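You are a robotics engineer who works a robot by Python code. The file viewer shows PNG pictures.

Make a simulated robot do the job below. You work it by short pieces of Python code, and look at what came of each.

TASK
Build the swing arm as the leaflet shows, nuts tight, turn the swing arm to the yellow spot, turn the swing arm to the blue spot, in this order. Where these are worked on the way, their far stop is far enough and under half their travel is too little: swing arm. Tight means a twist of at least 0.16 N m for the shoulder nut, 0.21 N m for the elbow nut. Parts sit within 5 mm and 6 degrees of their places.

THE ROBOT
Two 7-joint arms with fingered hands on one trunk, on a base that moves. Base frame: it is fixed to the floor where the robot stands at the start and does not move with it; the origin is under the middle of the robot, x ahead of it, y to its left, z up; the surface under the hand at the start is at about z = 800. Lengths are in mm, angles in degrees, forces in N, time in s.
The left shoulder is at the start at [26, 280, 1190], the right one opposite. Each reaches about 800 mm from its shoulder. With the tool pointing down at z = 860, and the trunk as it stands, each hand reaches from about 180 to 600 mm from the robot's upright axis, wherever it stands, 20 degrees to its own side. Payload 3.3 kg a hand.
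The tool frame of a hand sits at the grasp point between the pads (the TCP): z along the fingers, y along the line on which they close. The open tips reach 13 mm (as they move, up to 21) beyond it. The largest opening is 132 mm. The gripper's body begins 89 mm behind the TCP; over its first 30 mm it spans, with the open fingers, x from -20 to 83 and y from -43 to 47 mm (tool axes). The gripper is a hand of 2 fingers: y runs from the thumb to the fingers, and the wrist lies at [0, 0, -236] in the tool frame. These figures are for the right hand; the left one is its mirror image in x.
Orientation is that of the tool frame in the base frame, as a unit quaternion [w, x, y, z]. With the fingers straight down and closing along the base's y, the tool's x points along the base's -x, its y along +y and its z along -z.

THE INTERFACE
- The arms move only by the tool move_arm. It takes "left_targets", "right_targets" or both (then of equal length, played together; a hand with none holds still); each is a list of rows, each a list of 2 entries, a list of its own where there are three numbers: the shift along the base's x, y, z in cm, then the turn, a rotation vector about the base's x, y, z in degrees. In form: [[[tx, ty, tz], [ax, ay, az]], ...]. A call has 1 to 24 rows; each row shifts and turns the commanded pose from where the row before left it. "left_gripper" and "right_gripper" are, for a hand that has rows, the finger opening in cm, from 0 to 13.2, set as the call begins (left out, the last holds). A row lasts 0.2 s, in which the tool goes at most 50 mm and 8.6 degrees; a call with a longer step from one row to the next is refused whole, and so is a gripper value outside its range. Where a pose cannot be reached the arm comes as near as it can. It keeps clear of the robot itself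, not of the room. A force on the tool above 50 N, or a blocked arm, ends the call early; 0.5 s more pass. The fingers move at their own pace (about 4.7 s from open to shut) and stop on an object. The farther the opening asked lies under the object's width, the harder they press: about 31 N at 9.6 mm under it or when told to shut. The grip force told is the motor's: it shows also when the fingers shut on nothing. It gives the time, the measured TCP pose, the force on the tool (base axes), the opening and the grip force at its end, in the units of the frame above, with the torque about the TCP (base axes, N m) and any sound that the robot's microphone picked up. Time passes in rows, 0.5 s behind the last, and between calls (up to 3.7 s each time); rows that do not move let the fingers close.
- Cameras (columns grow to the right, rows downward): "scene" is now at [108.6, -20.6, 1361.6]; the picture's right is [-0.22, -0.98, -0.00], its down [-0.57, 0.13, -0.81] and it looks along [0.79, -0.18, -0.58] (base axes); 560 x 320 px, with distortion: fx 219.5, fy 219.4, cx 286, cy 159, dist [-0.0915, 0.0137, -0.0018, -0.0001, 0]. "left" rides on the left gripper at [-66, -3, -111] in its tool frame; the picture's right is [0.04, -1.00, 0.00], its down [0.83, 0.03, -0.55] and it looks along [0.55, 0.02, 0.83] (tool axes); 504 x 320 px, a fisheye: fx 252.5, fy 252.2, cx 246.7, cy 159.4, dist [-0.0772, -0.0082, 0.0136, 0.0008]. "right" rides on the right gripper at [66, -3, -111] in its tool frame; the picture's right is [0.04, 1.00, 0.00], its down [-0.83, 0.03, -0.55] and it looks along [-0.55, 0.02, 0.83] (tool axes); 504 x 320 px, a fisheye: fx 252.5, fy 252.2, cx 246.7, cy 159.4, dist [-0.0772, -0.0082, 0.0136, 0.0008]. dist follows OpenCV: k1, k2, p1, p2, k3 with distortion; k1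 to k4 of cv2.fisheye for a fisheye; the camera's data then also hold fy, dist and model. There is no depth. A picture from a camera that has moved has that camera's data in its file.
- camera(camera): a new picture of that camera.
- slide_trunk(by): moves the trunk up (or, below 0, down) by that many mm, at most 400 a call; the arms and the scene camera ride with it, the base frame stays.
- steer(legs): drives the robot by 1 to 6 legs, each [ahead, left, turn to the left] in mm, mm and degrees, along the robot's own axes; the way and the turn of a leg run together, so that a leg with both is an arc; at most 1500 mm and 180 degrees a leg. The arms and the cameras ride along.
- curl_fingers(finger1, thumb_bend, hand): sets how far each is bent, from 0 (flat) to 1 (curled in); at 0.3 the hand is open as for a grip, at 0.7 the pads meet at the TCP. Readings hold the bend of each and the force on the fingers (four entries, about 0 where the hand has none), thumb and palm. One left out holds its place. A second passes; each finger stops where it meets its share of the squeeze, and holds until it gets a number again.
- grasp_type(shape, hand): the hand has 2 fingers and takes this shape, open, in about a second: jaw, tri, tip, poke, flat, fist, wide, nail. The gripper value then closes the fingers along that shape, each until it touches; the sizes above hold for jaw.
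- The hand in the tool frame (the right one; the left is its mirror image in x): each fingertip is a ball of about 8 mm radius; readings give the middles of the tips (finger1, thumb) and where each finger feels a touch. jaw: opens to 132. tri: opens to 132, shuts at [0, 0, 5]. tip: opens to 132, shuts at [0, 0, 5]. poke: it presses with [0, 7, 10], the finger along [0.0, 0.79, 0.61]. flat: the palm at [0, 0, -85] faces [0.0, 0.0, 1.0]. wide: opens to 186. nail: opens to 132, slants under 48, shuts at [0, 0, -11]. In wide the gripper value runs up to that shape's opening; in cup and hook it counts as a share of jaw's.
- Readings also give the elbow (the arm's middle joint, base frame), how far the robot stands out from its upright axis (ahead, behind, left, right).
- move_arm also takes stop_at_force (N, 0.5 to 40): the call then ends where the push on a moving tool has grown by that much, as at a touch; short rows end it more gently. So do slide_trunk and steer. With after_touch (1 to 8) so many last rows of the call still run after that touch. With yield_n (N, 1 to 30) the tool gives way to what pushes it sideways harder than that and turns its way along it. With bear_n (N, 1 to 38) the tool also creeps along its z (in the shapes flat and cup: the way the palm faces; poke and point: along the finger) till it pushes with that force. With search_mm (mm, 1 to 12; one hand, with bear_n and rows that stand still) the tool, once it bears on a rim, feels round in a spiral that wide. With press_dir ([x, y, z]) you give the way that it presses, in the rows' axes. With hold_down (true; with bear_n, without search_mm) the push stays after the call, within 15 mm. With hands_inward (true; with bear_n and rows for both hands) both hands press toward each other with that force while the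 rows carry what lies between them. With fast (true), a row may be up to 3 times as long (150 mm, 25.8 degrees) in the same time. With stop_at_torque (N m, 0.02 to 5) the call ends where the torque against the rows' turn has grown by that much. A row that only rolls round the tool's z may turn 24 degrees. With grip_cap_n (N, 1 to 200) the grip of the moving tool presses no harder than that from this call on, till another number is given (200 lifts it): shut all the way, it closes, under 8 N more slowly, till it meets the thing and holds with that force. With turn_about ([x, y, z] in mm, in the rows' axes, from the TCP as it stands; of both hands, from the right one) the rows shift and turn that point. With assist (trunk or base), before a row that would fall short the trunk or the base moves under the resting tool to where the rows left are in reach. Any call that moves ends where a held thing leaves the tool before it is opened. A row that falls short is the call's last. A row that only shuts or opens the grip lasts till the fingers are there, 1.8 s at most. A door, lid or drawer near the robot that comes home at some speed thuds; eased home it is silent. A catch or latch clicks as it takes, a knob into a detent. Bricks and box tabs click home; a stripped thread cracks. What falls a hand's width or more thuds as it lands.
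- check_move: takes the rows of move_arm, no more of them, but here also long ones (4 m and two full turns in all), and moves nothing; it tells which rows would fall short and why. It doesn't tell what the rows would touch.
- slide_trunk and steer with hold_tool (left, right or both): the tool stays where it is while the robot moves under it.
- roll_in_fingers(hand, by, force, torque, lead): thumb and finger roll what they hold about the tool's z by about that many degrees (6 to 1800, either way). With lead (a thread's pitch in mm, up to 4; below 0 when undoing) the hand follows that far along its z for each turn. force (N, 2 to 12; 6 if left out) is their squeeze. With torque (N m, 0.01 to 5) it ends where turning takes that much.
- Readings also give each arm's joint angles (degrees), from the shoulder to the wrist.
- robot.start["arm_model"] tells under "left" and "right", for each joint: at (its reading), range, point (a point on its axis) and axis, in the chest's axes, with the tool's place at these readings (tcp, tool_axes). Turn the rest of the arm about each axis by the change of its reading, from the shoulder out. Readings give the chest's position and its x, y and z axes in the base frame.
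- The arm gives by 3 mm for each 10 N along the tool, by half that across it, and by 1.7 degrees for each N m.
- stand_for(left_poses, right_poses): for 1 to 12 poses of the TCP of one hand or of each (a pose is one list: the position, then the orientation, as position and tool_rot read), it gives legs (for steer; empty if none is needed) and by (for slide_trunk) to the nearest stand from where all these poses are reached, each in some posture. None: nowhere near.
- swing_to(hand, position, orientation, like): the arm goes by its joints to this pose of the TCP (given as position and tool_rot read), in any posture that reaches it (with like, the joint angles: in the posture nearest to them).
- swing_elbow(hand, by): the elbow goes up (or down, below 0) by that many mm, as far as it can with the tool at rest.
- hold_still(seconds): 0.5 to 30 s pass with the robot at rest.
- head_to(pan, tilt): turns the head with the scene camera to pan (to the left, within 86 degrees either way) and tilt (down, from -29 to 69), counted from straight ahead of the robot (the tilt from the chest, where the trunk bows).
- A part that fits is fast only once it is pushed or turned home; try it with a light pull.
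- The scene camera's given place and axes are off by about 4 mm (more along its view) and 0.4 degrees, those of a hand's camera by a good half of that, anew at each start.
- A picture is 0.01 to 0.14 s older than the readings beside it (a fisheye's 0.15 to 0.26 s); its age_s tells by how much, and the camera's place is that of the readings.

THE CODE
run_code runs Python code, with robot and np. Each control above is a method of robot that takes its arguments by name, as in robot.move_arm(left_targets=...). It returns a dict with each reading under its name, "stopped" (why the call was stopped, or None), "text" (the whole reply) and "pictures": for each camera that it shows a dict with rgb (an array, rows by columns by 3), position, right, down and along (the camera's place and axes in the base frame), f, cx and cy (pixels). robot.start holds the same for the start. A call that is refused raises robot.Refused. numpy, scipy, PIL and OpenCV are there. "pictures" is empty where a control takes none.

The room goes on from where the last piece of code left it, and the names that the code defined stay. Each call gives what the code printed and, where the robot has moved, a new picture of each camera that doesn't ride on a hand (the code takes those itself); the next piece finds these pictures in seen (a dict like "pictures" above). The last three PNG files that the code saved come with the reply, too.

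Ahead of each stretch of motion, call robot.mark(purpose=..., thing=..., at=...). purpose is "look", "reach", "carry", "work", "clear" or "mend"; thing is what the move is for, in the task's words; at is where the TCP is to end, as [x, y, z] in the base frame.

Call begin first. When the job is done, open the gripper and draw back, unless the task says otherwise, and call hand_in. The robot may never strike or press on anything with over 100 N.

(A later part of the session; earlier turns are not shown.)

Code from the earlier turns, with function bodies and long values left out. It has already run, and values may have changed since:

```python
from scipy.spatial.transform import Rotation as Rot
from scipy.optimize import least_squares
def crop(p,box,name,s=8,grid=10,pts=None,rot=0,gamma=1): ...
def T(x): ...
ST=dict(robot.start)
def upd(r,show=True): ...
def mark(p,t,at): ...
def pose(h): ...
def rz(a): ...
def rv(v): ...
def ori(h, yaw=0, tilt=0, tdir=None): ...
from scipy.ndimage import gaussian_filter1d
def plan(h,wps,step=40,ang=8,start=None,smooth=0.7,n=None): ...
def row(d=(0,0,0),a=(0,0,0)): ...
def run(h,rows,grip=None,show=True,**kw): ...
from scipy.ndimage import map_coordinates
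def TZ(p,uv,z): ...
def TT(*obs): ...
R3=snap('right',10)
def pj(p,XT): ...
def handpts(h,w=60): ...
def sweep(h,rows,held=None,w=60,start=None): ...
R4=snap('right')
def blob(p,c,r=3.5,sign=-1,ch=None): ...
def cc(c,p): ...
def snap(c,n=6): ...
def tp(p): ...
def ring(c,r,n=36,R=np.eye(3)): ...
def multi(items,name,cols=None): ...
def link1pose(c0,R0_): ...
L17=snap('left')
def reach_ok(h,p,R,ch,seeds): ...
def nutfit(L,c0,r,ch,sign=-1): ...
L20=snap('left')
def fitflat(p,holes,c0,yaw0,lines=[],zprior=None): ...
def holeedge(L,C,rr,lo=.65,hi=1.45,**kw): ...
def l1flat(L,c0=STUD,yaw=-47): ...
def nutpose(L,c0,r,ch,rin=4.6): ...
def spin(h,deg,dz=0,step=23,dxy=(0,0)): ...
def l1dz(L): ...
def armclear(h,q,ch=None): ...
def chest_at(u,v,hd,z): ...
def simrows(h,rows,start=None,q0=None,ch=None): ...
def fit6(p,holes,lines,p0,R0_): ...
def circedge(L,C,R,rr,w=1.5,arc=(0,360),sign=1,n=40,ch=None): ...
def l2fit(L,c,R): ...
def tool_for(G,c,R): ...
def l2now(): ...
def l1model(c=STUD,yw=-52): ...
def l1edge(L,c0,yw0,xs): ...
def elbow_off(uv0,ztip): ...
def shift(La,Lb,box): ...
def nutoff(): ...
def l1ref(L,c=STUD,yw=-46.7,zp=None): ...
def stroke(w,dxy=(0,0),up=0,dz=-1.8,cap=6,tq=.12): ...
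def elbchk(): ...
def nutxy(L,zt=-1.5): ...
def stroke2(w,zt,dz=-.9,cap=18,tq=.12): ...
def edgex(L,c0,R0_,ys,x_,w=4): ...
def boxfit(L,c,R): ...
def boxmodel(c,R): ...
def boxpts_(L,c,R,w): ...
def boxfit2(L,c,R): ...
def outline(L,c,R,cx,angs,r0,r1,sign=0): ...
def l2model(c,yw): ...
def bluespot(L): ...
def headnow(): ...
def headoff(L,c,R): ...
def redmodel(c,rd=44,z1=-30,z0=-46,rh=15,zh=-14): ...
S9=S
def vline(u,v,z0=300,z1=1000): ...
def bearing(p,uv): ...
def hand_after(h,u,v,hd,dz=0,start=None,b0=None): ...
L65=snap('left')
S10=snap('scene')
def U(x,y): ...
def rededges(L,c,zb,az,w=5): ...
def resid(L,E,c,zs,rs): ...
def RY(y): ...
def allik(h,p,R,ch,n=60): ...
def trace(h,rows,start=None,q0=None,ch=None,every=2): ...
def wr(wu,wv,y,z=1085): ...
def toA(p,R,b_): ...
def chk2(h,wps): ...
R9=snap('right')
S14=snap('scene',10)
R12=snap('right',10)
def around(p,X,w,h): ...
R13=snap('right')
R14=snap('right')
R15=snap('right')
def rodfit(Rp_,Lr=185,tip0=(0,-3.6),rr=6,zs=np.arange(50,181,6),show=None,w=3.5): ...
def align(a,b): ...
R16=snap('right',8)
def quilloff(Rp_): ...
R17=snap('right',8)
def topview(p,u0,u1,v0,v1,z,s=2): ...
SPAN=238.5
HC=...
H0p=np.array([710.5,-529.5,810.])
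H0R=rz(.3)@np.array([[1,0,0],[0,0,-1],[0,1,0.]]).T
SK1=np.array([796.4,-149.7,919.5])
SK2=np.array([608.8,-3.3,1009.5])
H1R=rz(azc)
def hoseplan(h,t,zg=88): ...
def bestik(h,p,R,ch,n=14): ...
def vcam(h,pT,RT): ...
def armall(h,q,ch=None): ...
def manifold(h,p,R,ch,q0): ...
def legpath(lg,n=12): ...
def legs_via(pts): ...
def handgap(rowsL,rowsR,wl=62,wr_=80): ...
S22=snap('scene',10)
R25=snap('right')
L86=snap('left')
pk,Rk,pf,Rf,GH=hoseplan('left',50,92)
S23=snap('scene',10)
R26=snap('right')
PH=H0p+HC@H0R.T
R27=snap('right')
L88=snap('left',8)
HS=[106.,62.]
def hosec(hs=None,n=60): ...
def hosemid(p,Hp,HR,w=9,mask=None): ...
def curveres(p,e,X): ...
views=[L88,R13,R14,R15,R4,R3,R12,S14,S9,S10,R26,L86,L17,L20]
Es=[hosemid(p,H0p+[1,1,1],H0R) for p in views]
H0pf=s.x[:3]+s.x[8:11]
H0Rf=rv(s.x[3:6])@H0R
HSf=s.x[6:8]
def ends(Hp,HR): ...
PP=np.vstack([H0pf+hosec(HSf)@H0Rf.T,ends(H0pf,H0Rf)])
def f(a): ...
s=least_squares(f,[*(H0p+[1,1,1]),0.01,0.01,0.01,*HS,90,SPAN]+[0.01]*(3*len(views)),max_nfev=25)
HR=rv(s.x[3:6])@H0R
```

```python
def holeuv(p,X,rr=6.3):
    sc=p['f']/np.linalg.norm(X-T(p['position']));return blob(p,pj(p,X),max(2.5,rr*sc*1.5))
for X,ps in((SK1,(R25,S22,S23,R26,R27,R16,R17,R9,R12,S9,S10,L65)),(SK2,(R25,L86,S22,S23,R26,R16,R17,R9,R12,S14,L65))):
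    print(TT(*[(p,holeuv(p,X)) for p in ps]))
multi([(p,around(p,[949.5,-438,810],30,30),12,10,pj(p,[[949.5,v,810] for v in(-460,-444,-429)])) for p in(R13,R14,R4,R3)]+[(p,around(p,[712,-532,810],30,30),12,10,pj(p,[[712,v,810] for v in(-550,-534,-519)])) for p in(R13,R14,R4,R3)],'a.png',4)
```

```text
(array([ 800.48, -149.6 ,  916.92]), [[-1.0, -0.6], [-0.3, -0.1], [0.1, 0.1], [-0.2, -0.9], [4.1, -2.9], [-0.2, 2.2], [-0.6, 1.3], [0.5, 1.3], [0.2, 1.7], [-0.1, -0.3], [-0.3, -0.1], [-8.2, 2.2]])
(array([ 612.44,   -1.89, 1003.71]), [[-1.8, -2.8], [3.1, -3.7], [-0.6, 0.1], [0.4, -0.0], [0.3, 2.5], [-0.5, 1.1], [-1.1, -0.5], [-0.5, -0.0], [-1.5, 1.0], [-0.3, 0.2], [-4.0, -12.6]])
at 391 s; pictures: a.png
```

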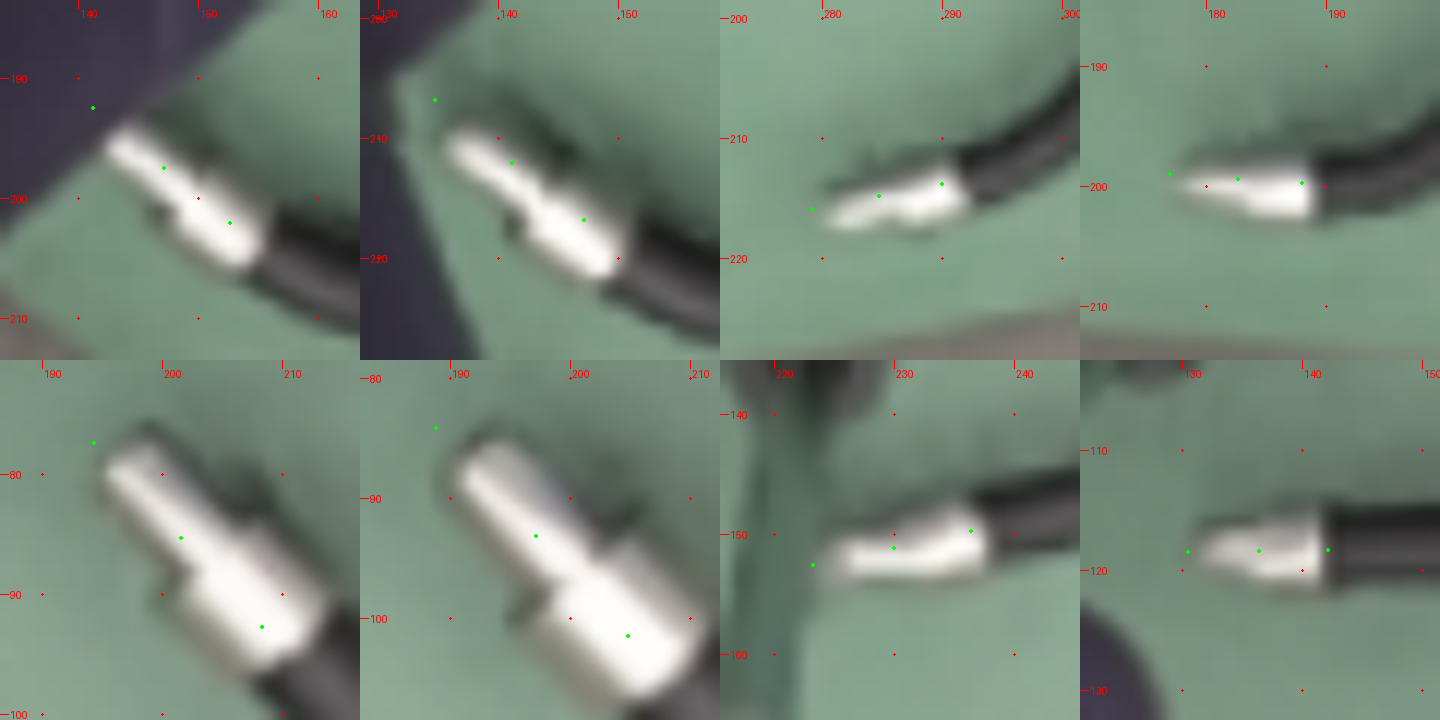

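```python
pk=np.array([711.7,-440,809.5])-Rk@[0,0,5]
mark('reach','hose',pk)
pa=(tp(L88)[0]+pose('left')[0])/2
rows=plan('left',[(pk+[0,3,22],None),(pk+[0,0,4],None)],step=16,start=(pa,pose('left')[1]))+[row()]*2
r=run('left',rows)
L89=snap('left',8);R28=snap('right');pt,Rt=tp(L89);print(pt,Rt[:,1],armall('left',np.array(ST['left_joint angles'])))
e=hosemid(L89,H0p+[1,0,0],H0R);X=np.array([TZ(L89,x,809) for x in e]);print(X[:18].round(1)[::3],pt+Rt@[0,0,5])
crop(L89,(0,0,504,320),'a.png',3,0,e)
crop(R28,(100,100,380,320),'b.png',4,0,None,180)
```

```text
t 392.5 stopped: None
   left_mean force : [0.49, -0.21, -0.42]
   right_mean force : [-0.45, 0.39, -0.45]
   left joints allow a turn about the tool's z of : [350.0, -140.0]
   left T [ 711.9 -436.3  815. ] F [ 0.4 -0.3 -0.3] M [ 0.01  0.   -0.01] w 42.1 g 0.0 j [ 27  29 -51  59 -28   4 116]
   right T [ 378.5 -589.2 1142. ] F [ 0.3  0.3 -0.3] M [0.02 0.01 0.02] w 108.4 g 0.1 j [ 123   41 -113  132  -50   17    5]
[ 713.77 -436.86  815.36] [ 1.  0. -0.] {'ped': 119, 'link1': 107, 'estud': 149, 'link2': 148, 'head': 113, 'quill': 114, 'board': 121}
[[ 712.2 -504.9  809. ]
 [ 712.3 -490.6  809. ]
 [ 712.2 -476.2  809. ]
 [ 712.3 -461.9  809. ]
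 [ 712.2 -447.6  809. ]
 [ 712.  -433.3  809. ]] [ 713.78 -440.68  812.13]
at 393 s; pictures: scene, a.png, b.png
```

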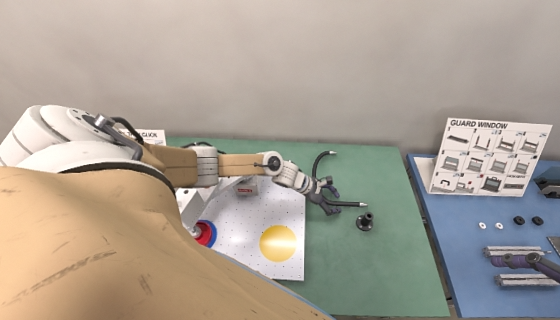

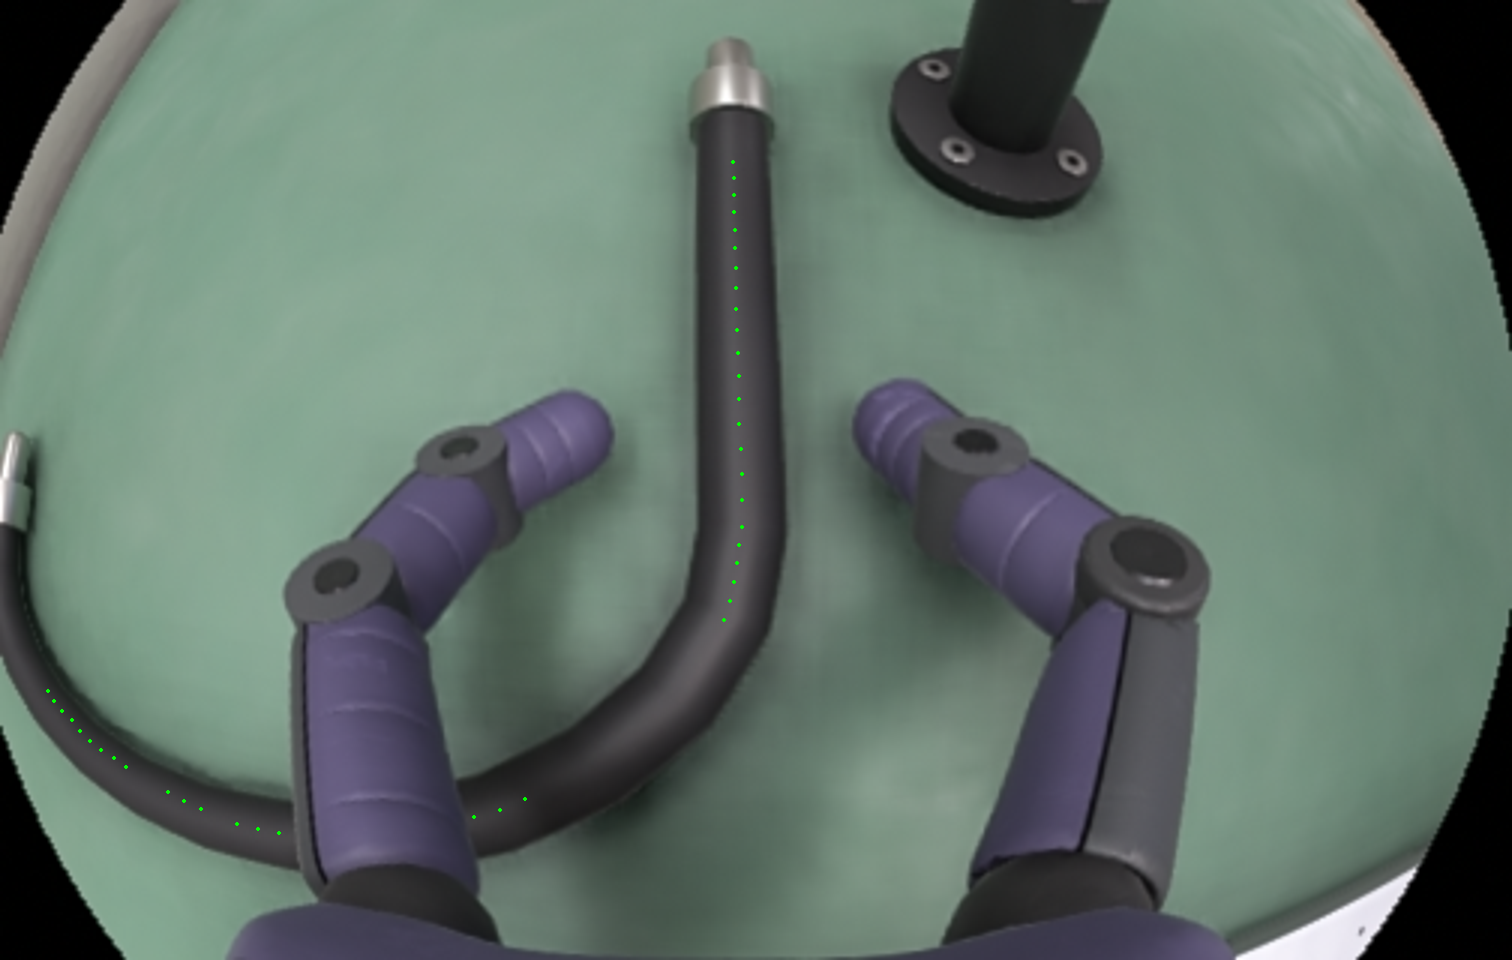

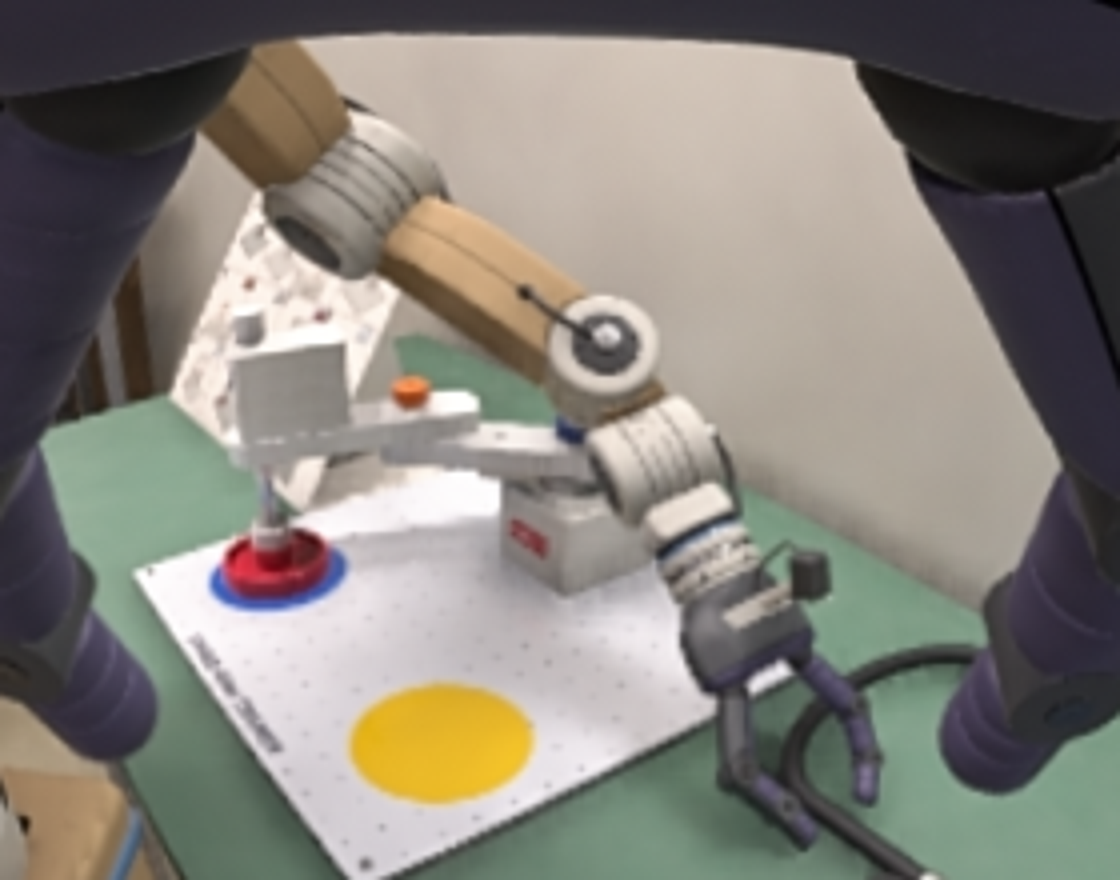

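```python
r=upd(robot.move_arm(left_targets=[row((-1.5,0,-.8))]+[row((0,0,-.7))]*9+[row((0,0,.7))],stop_at_force=2.5,after_touch=1))
L90=snap('left',6);pt,Rt=tp(L90);print(pt)
e=hosemid(L90,H0p+[1,0,0],H0R);X=np.array([TZ(L90,x,809) for x in e]);print(X[:18].round(1)[::3],pt+Rt@[0,0,5])
```

```text
t 394.6 stopped: None
   left joints allow a turn about the tool's z of : [350.0, -140.0]
   a touch in row 6; it went on from row 11 : 
   left T [ 709.6 -438.2  812.8] F [ 0.1  0.4 -0.1] M [0.   0.   0.03] w 42.0 g 0.1 j [ 27  29 -51  59 -28   4 116]
   right T [ 378.5 -589.2 1142. ] F [ 0.   0.2 -0.5] M [ 0.01  0.   -0.02] w 108.4 g 0.0 j [ 123   41 -113  132  -50   17    5]
[ 709.82 -438.35  813.5 ]
[[ 710.9 -504.9  809. ]
 [ 710.9 -490.6  809. ]
 [ 710.7 -476.2  809. ]
 [ 710.8 -461.9  809. ]
 [ 710.7 -447.6  809. ]
 [ 710.6 -433.3  809. ]] [ 709.83 -442.17  810.28]
at 395 s; pictures: scene
```

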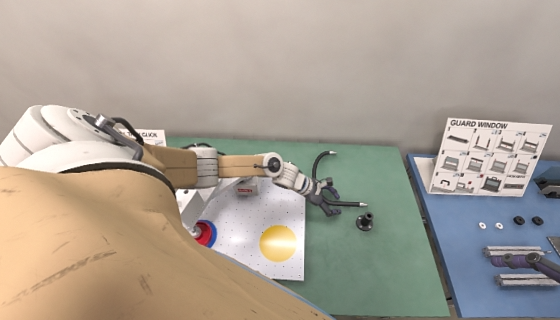

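```python
r=run('left',[row()]*7,grip=0);print(ST['left_fingertips'])
L91=snap('left',6);crop(L91,(0,0,504,320),'a.png',3,0)
```

```text
t 397.6 stopped: None
   left_mean force : [0.09, 0.07, 0.12]
   left_touch : [[0.0, 8.1, 5.7], [0.7, -7.9, 4.3]]
   right_mean force : [0.03, -0.07, -0.15]
   left joints allow a turn about the tool's z of : [350.0, -140.0]
   left T [ 709.6 -438.3  812.8] F [-0.3  1.1 -0.1] M [-0.05 -0.    0.01] w 12.4 g 31.4 j [ 27  29 -51  59 -28   4 116]
   right T [ 378.5 -589.2 1142. ] F [ 0.1  0.  -0.1] M [-0.01 -0.    0.02] w 108.4 g 0.0 j [ 123   41 -113  132  -50   17    5]
[[0.1, 12.1, 5.6], [0.2, -12.9, 3.2]]
at 398 s; pictures: scene, a.png
```

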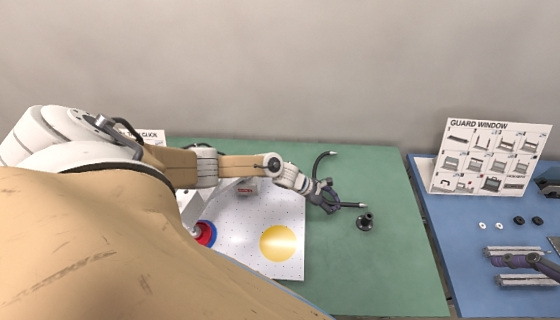

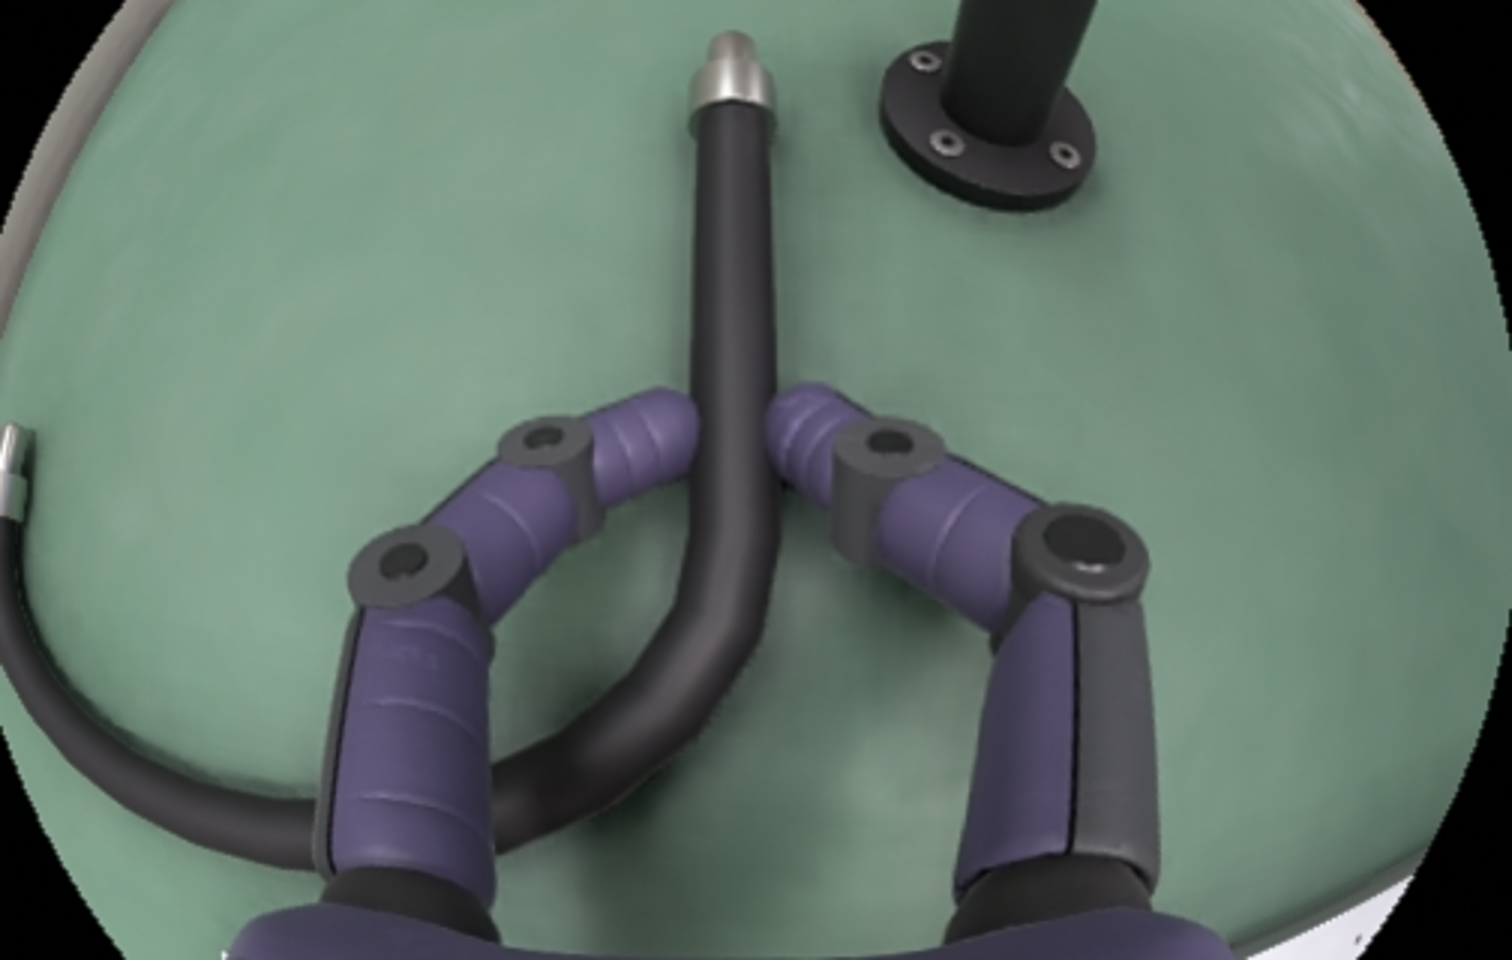

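```python
HS=[106.5,64.]
p91,R91=tp(L91)
H0p=np.array([710.6,-531,809.8]);H0R=rv([-.5,0,0])@rz(.4)@np.array([[1,0,0],[0,0,-1],[0,1,0.]]).T
GH=(R91.T@(H0p-p91),R91.T@H0R);pf,Rf=tool_for(GH,SK1,H1R)
mark('carry','hose',pf)
r=run('left',[row((0,0,4)),row((0,0,8)),row((0,2,12)),row((0,4,16)),row(),row()])
L92=snap('left',6);R29=snap('right');pt,Rt=tp(L92)
heldH=GH[0]+HC@GH[1].T
crop(L92,(0,0,504,320),'a.png',3,0,pj(L92,pt+heldH@Rt.T))
crop(R29,(80,60,280,220),'b.png',5,0,pj(R29,pt+heldH@Rt.T),180)
```

```text
t 399.0 stopped: None
   left_mean force : [-0.04, 0.06, -0.27]
   left_touch : [[0.1, 7.5, 6.0], [1.3, -8.1, 4.6]]
   right_mean force : [-0.04, -0.05, -0.29]
   left joints allow a turn about the tool's z of : [350.0, -120.0]
   left T [ 708.2 -433.5  853.4] F [-0.2 -0.8 -0.4] M [-0.01  0.06 -0.03] w 12.5 g 30.7 j [ 25  34 -47  73 -31  -3 121]
   right T [ 378.7 -589.2 1142. ] F [-0.6 -1.1  0.1] M [-0.02 -0.    0.01] w 108.4 g 0.1 j [ 123   41 -113  132  -50   17    5]
at 399 s; pictures: scene, a.png, b.png
```

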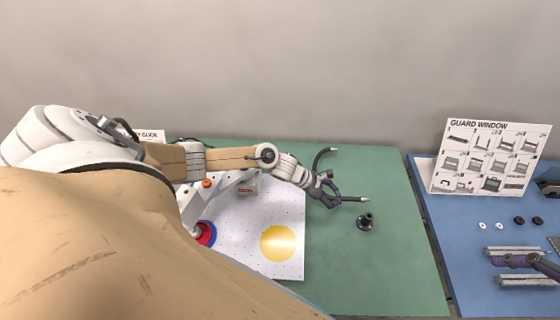

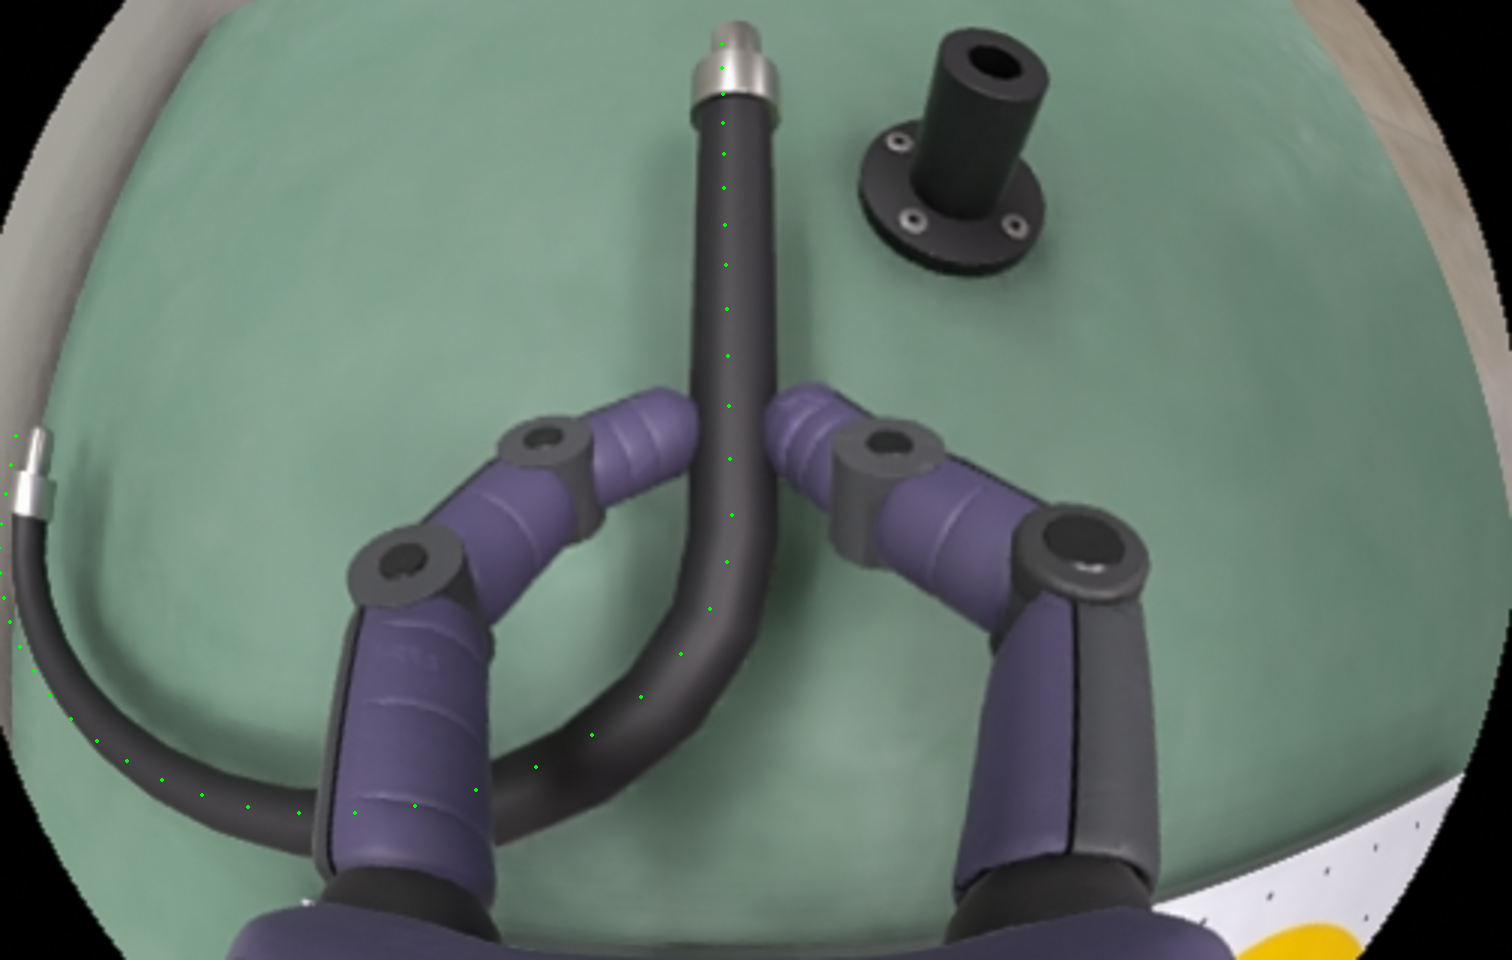

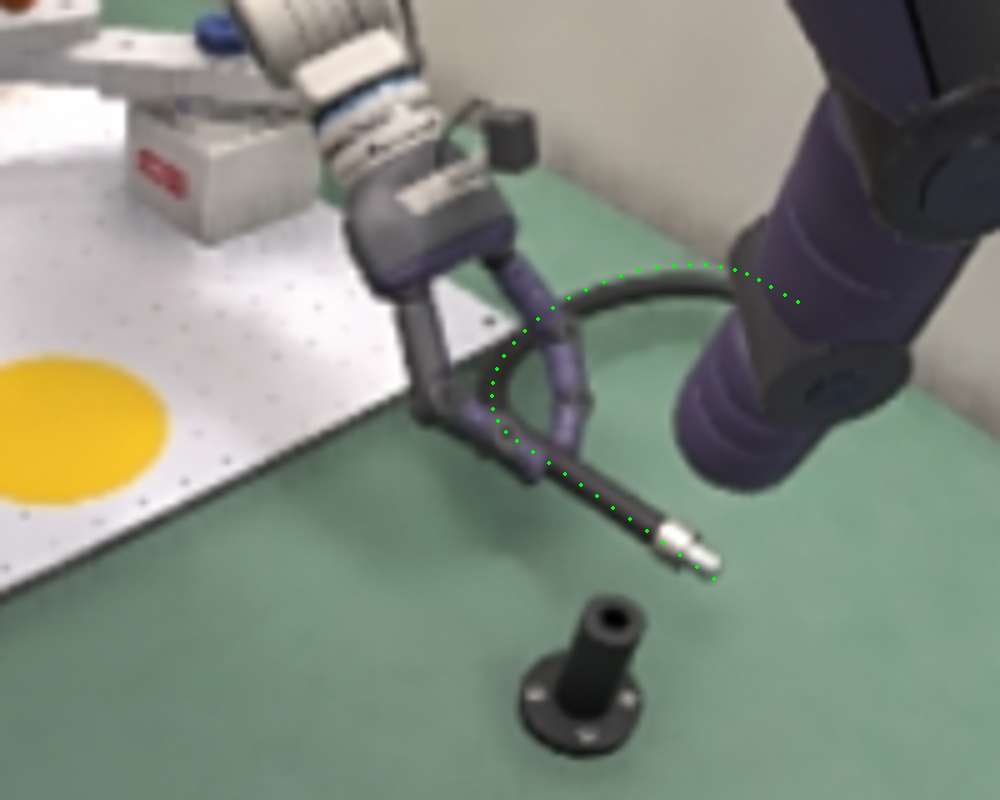

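```python
p0,R0_=pose('left');pf,Rf=tool_for(GH,SK1,H1R);hov=pf+[0,0,42]
def HO(psi,rho): return ori('left',90.3+psi,-50+rho)
var={'a':[((708,-420,940),HO(-15,15)),((715,-380,1010),HO(-60,42)),((740,-300,1050),HO(-120,65)),((775,-210,1065),HO(-175,82)),(hov,Rf)],
     'b':[((708,-420,940),HO(-20,12)),((720,-360,1020),HO(-75,35)),((750,-270,1060),HO(-135,55)),((785,-190,1065),HO(-185,75)),(hov,Rf)]}
for k,w_ in var.items():
    rows=plan('left',w_,ang=8.2,smooth=1.5);print(k);sweep('left',rows,heldH,14);q=trace('left',rows,every=3)
    print(chk2('left',w_+[(pf,Rf)]))
    a,Ra=p0,R0_;XR=pose('right')[0]+handpts('right',110)@pose('right')[1].T;o=[]
    for x in rows:
        a=a+T(np.array(x[0])*10);Ra=rv(T(x[1]))@Ra;o.append((int(np.linalg.norm((a+heldH@Ra.T)[:,None]-XR[None],axis=2).min()),(a+Ra@heldH[-1]).round().astype(int).tolist()))
    print(o[::2])
```

```text
a
30 rows {('hand', 'rod'): (77, 0), ('hand', 'flange'): (90, 0), ('hand', 'board'): (104, 0), ('held', 'rod'): (41, 0), ('held', 'wall'): (73, 0), ('held', 'flange'): (65, 0), ('held', 'board'): (83, 0), ('held', 'link1'): (6, 29), ('held', 'ped'): (53, 29), ('hand', 'link1'): (99, 29), ('held', 'head'): (25, 29), ('held', 'link2'): (85, 29), ('held', 'quill'): (34, 29), ('hand', 'wall'): (93, 29), ('held', 'estud'): (94, 29), ('hand', 'link2'): (119, 29)}
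0 [ 708. -428.  884.] [ 32  37 -49  77 -43  -8 126] 0.0 [ 634.  -45. 1152.]
3 [ 710. -412.  951.] [ 53  36 -55  77 -72 -10 129] 0.0 [ 681.  -89. 1214.]
6 [ 713. -393.  986.] [ 71  31 -70  73 -83  -5 120] 0.0 [ 700. -134. 1274.]
9 [ 718. -371. 1012.] [ 86  28 -91  78 -83   2 112] 0.0 [ 704. -157. 1332.]
12 [ 727. -342. 1029.] [ 91  34 -95  93 -83  -3  99] 0.0 [ 711. -127. 1350.]
15 [ 736. -312. 1043.] [ 93  42 -96 109 -83 -11  84] 0.0 [ 715.  -87. 1361.]
18 [ 749. -278. 1053.] [ 93  58 -95 120 -75 -15  56] 0.0 [ 706.   -7. 1357.]
21 [ 763. -241. 1060.] [ 91  77 -95 120 -60  -7  14] 0.0 [ 668.   80. 1349.]
24 [ 777. -204. 1062.] [ 89  85 -96 108 -54  13 -25] 0.0 [ 642.  114. 1347.]
27 [ 790. -169. 1058.] [  92   77 -102   80  -66   37  -65] 0.0 [ 668.   80. 1348.]
29 [ 799. -146. 1054.] [ 100   60 -130   54  -71   63  -96] 0.0 [ 701.    9. 1362.]
every row is in reach
[(375, [944, -468, 880]), (346, [932, -503, 928]), (334, [908, -541, 963]), (337, [874, -570, 983]), (351, [832, -588, 991]), (357, [782, -593, 1011]), (303, [727, -581, 1025]), (258, [673, -554, 1032]), (232, [625, -510, 1031]), (231, [584, -451, 1042]), (268, [554, -378, 1048]), (317, [539, -296, 1049]), (385, [539, -210, 1045]), (467, [554, -124, 1045]), (553, [586, -41, 1040])]
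b
29 rows {('hand', 'rod'): (77, 0), ('hand', 'link1'): (99, 28), ('hand', 'flange'): (90, 0), ('hand', 'board'): (102, 0), ('held', 'rod'): (39, 0), ('held', 'wall'): (73, 0), ('held', 'flange'): (65, 0), ('held', 'board'): (81, 0), ('held', 'ped'): (53, 28), ('held', 'link1'): (5, 28), ('held', 'head'): (25, 28), ('held', 'quill'): (34, 28), ('held', 'link2'): (85, 28), ('hand', 'wall'): (93, 28), ('held', 'estud'): (94, 28), ('hand', 'link2'): (119, 28)}
0 [ 708. -428.  882.] [ 32  37 -49  75 -42  -5 124] 0.0 [ 634.  -46. 1152.]
3 [ 710. -410.  949.] [ 53  37 -56  72 -69  -2 120] 0.0 [ 682.  -84. 1216.]
6 [ 715. -386.  986.] [ 69  33 -67  65 -83   3 104] 0.0 [ 700. -125. 1268.]
9 [ 721. -359. 1015.] [ 87  28 -94  66 -83  15  92] 0.0 [ 705. -156. 1335.]
12 [ 731. -327. 1035.] [ 93  34 -98  81 -83  11  78] 0.0 [ 711. -127. 1359.]
15 [ 743. -292. 1050.] [  97   42 -100   96  -83    5   61] 0.0 [ 714.  -84. 1373.]
18 [ 756. -256. 1060.] [  99   55 -100  108  -79    0   38] 0.0 [ 708.  -19. 1376.]
21 [ 772. -220. 1063.] [  99   71 -100  110  -70    4    2] 0.0 [ 681.   57. 1364.]
24 [ 786. -186. 1063.] [  98   79 -102   99  -65   18  -37] 0.0 [ 660.   92. 1356.]
27 [ 796. -156. 1056.] [  98   69 -114   68  -71   46  -81] 0.0 [ 685.   49. 1358.]
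28 [ 799. -146. 1054.] [ 101   60 -132   55  -69   63  -94] 0.0 [ 701.   10. 1363.]
every row is in reach
[(372, [943, -474, 879]), (339, [926, -517, 925]), (325, [896, -555, 963]), (328, [854, -581, 986]), (344, [803, -593, 1000]), (326, [748, -587, 1013]), (273, [692, -563, 1030]), (238, [639, -521, 1039]), (232, [594, -464, 1042]), (255, [562, -395, 1048]), (301, [543, -317, 1054]), (361, [539, -233, 1052]), (435, [550, -151, 1046]), (515, [572, -73, 1045]), (590, [608, -3, 1035])]
at 399 s; pictures: scene
```

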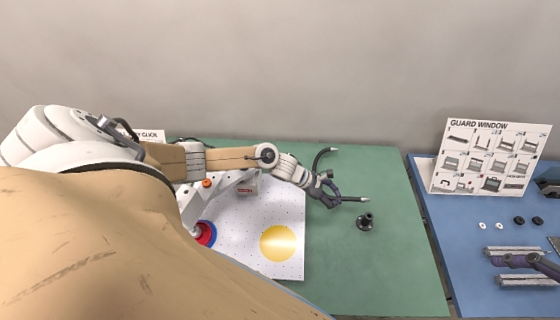

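```python
w_=var['a'][:3]+[((778,-205,1068),HO(-183,88))]
rows=plan('left',w_,ang=8.4,smooth=1.5);print(len(rows));sweep('left',rows,heldH,14)
r=run('left',rows)
```

```text
25
25 rows {('hand', 'rod'): (77, 0), ('hand', 'flange'): (91, 0), ('hand', 'board'): (105, 0), ('held', 'rod'): (41, 0), ('held', 'wall'): (73, 0), ('held', 'flange'): (65, 0), ('held', 'board'): (84, 0), ('held', 'ped'): (79, 24), ('held', 'link1'): (33, 24), ('hand', 'link1'): (112, 22)}
t 404.9 stopped: None
   left_touch : [[0.4, 7.8, 4.9], [0.4, -8.0, 3.9]]
   left joints allow a turn about the tool's z of : [140.0, -200.0]
   left T [ 781.1 -204.4 1069.6] F [0.7 0.7 0.3] M [-0.01 -0.05  0.  ] w 12.3 g 31.4 j [ 107   87 -116  106  -48   20  -31]
   right T [ 378.8 -589.4 1141.3] F [-0.  -0.7 -0.5] M [0.   0.02 0.  ] w 108.4 g 0.1 j [ 123   41 -113  131  -50   17    5]
at 405 s; pictures: scene
```

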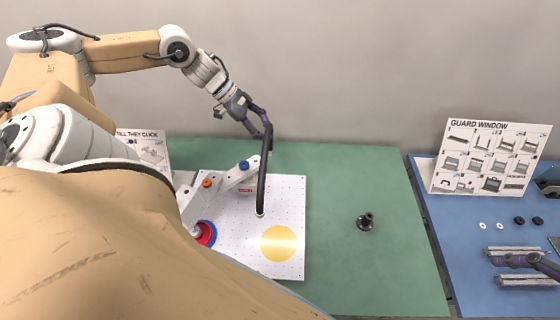

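```python
L93=snap('left',8);R30=snap('right',10);S24=snap('scene',12);pt,Rt=tp(L93)
PP=pt+heldH@Rt.T
crop(L93,(0,0,504,320),'a.png',3,0,pj(L93,PP))
multi([(R30,(180,170,340,280),5,10,pj(R30,PP),180),(S24,(160,120,320,260),5,10,pj(S24,PP))],'b.png')
```

```text
at 405 s; pictures: a.png, b.png
```

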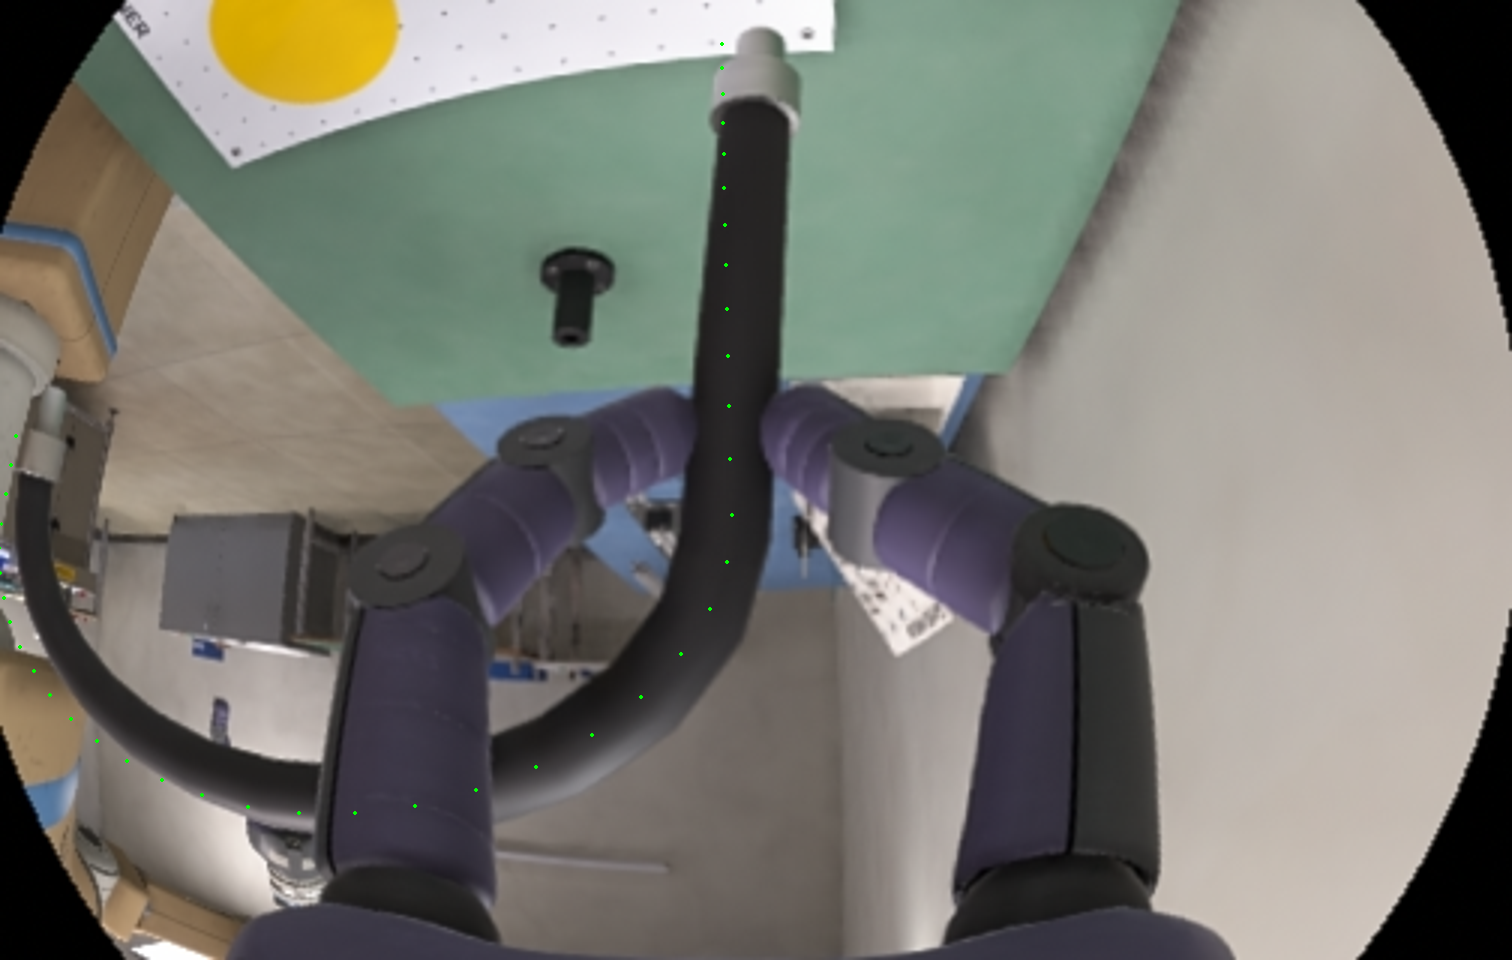

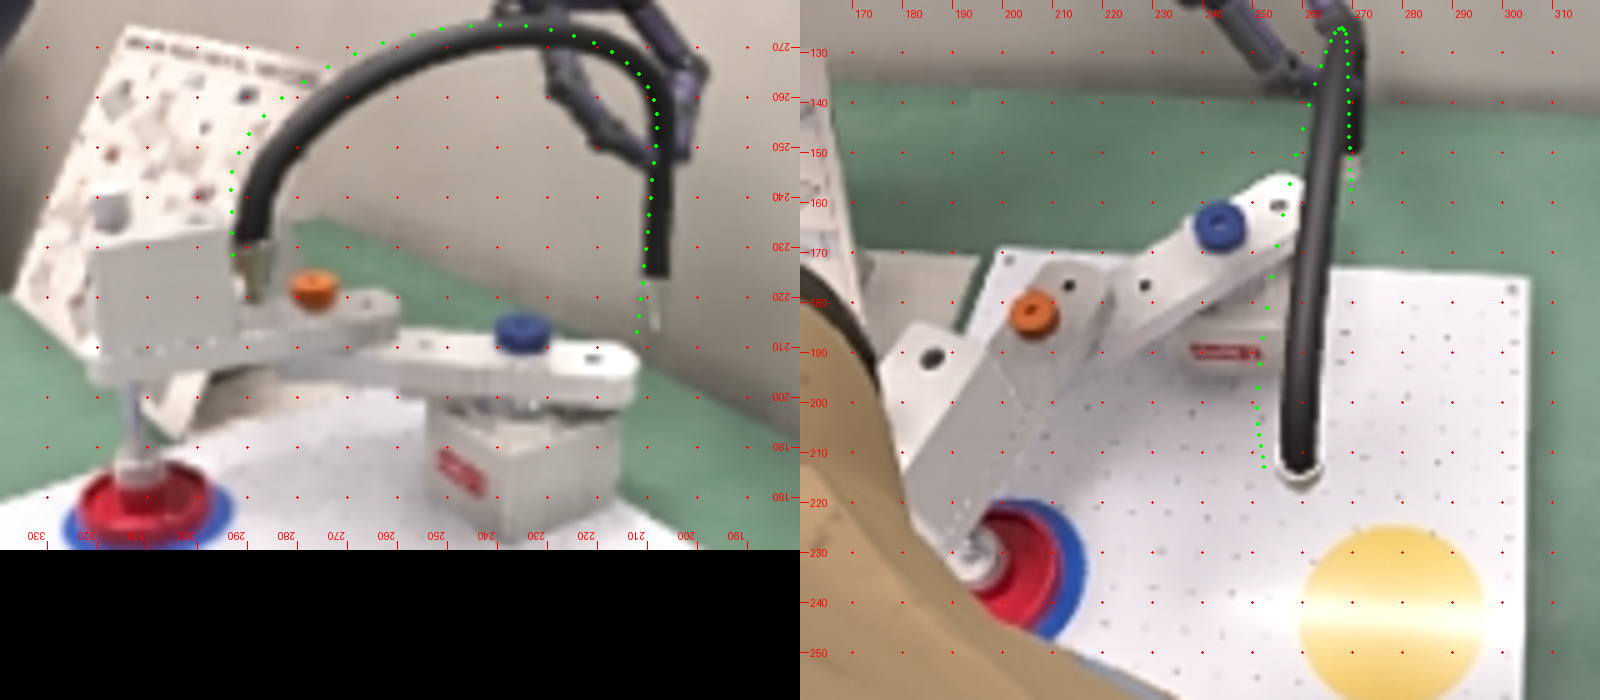

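```python
def collartop(p,Hp,HR,x,z0):
    c=Hp+HR@[x,0,z0+15];d=HR.T@(T(p['position'])-c);d[2]=0;d*=7.2/np.linalg.norm(d);return c+HR@d
def findcollar(p,Hp,HR,x,z0,w=8):
    c=collartop(p,Hp,HR,x,z0);uv=pj(p,[c+HR[:,2]*t for t in np.linspace(-w,w,81)]);v=map_coordinates(p['rgb'].astype(float).mean(2),[uv[:,1],uv[:,0]],order=1,mode='nearest');d=gaussian_filter1d(np.gradient(v),4)
    return uv[d.argmin()] if v[:20].mean()-v[-20:].mean()>35 else None
def hosefit(views,Hp,HR,its=3,verbose=True):
    for it in range(its):
        Es=[hosemid(p,Hp,HR,w=7 if it==0 else 4) for p in views];Cs=[[findcollar(p,Hp,HR,x,z0) for x,z0 in((0,0),(SPAN,90))] for p in views]
        pt,Rt=tp(views[0])
        def f(a):
            R_=rv(a[3:6])@HR;X=hosec(None,150)@R_.T;o=[]
            for k,(p,e) in enumerate(zip(views,Es)):
                h=Hp+a[:3]+a[6+3*k:9+3*k]
                if len(e): o+=list(curveres(p,e,h+X)*.6)
                for c,(x,z0) in zip(Cs[k],((0,0),(SPAN,90))):
                    if c is not None:
                        m=collartop(p,h,R_,x,z0);t=pj(p,m+R_[:,2])-pj(p,m);o.append(1.5*(pj(p,m)-c)@t/np.linalg.norm(t))
            g_=R_.T@(pt+Rt@[0,0,4.5]-Hp-a[:3]-a[6:9])
            return o+list(a[6:]*.4)+list(g_[:2]*.3)
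        s=least_squares(f,np.full(6+3*len(views),.01),loss='soft_l1',f_scale=.6,max_nfev=20);Hp=Hp+s.x[:3];HR=rv(s.x[3:6])@HR
    if verbose: print([len(e) for e in Es],[[c is not None for c in x] for x in Cs],'offs',s.x[6:].round(1),'rms',np.std(s.fun).round(2))
    return Hp,HR,s.x[6:].reshape(-1,3)
pt,Rt=tp(L93);HR=Rt@GH[1]@rv([0,3.5,3.4]);Hp=pt+Rt@[0,0,5]-HR@[0,0,89]
Hp,HR,off=hosefit([L93,R30,S24],Hp,HR)
print(Rot.from_matrix((Rt@GH[1]).T@HR).as_rotvec(degrees=True),HR.T@(pt+Rt@[0,0,5]-Hp-off[0]))
def hosepts(Hp,HR): return np.vstack([Hp+hosec()[::2]@HR.T,ends(Hp,HR)])
crop(L93,(0,0,300,320),'a.png',3,0,pj(L93,hosepts(Hp+off[0],HR)))
multi([(R30,(180,170,340,280),5,10,pj(R30,hosepts(Hp+off[1],HR)),180),(S24,(160,120,320,260),5,10,pj(S24,hosepts(Hp+off[2],HR)))],'b.png')
```

```text
[47, 62, 29] [[True, True], [True, True], [True, True]] offs [-0.5  2.2 -0.9  1.  -1.   0.8 -0.3 -0.4  0. ] rms 0.32
[-1.04  4.98  3.89] [ 0.6   0.85 88.24]
at 405 s; pictures: a.png, b.png
```

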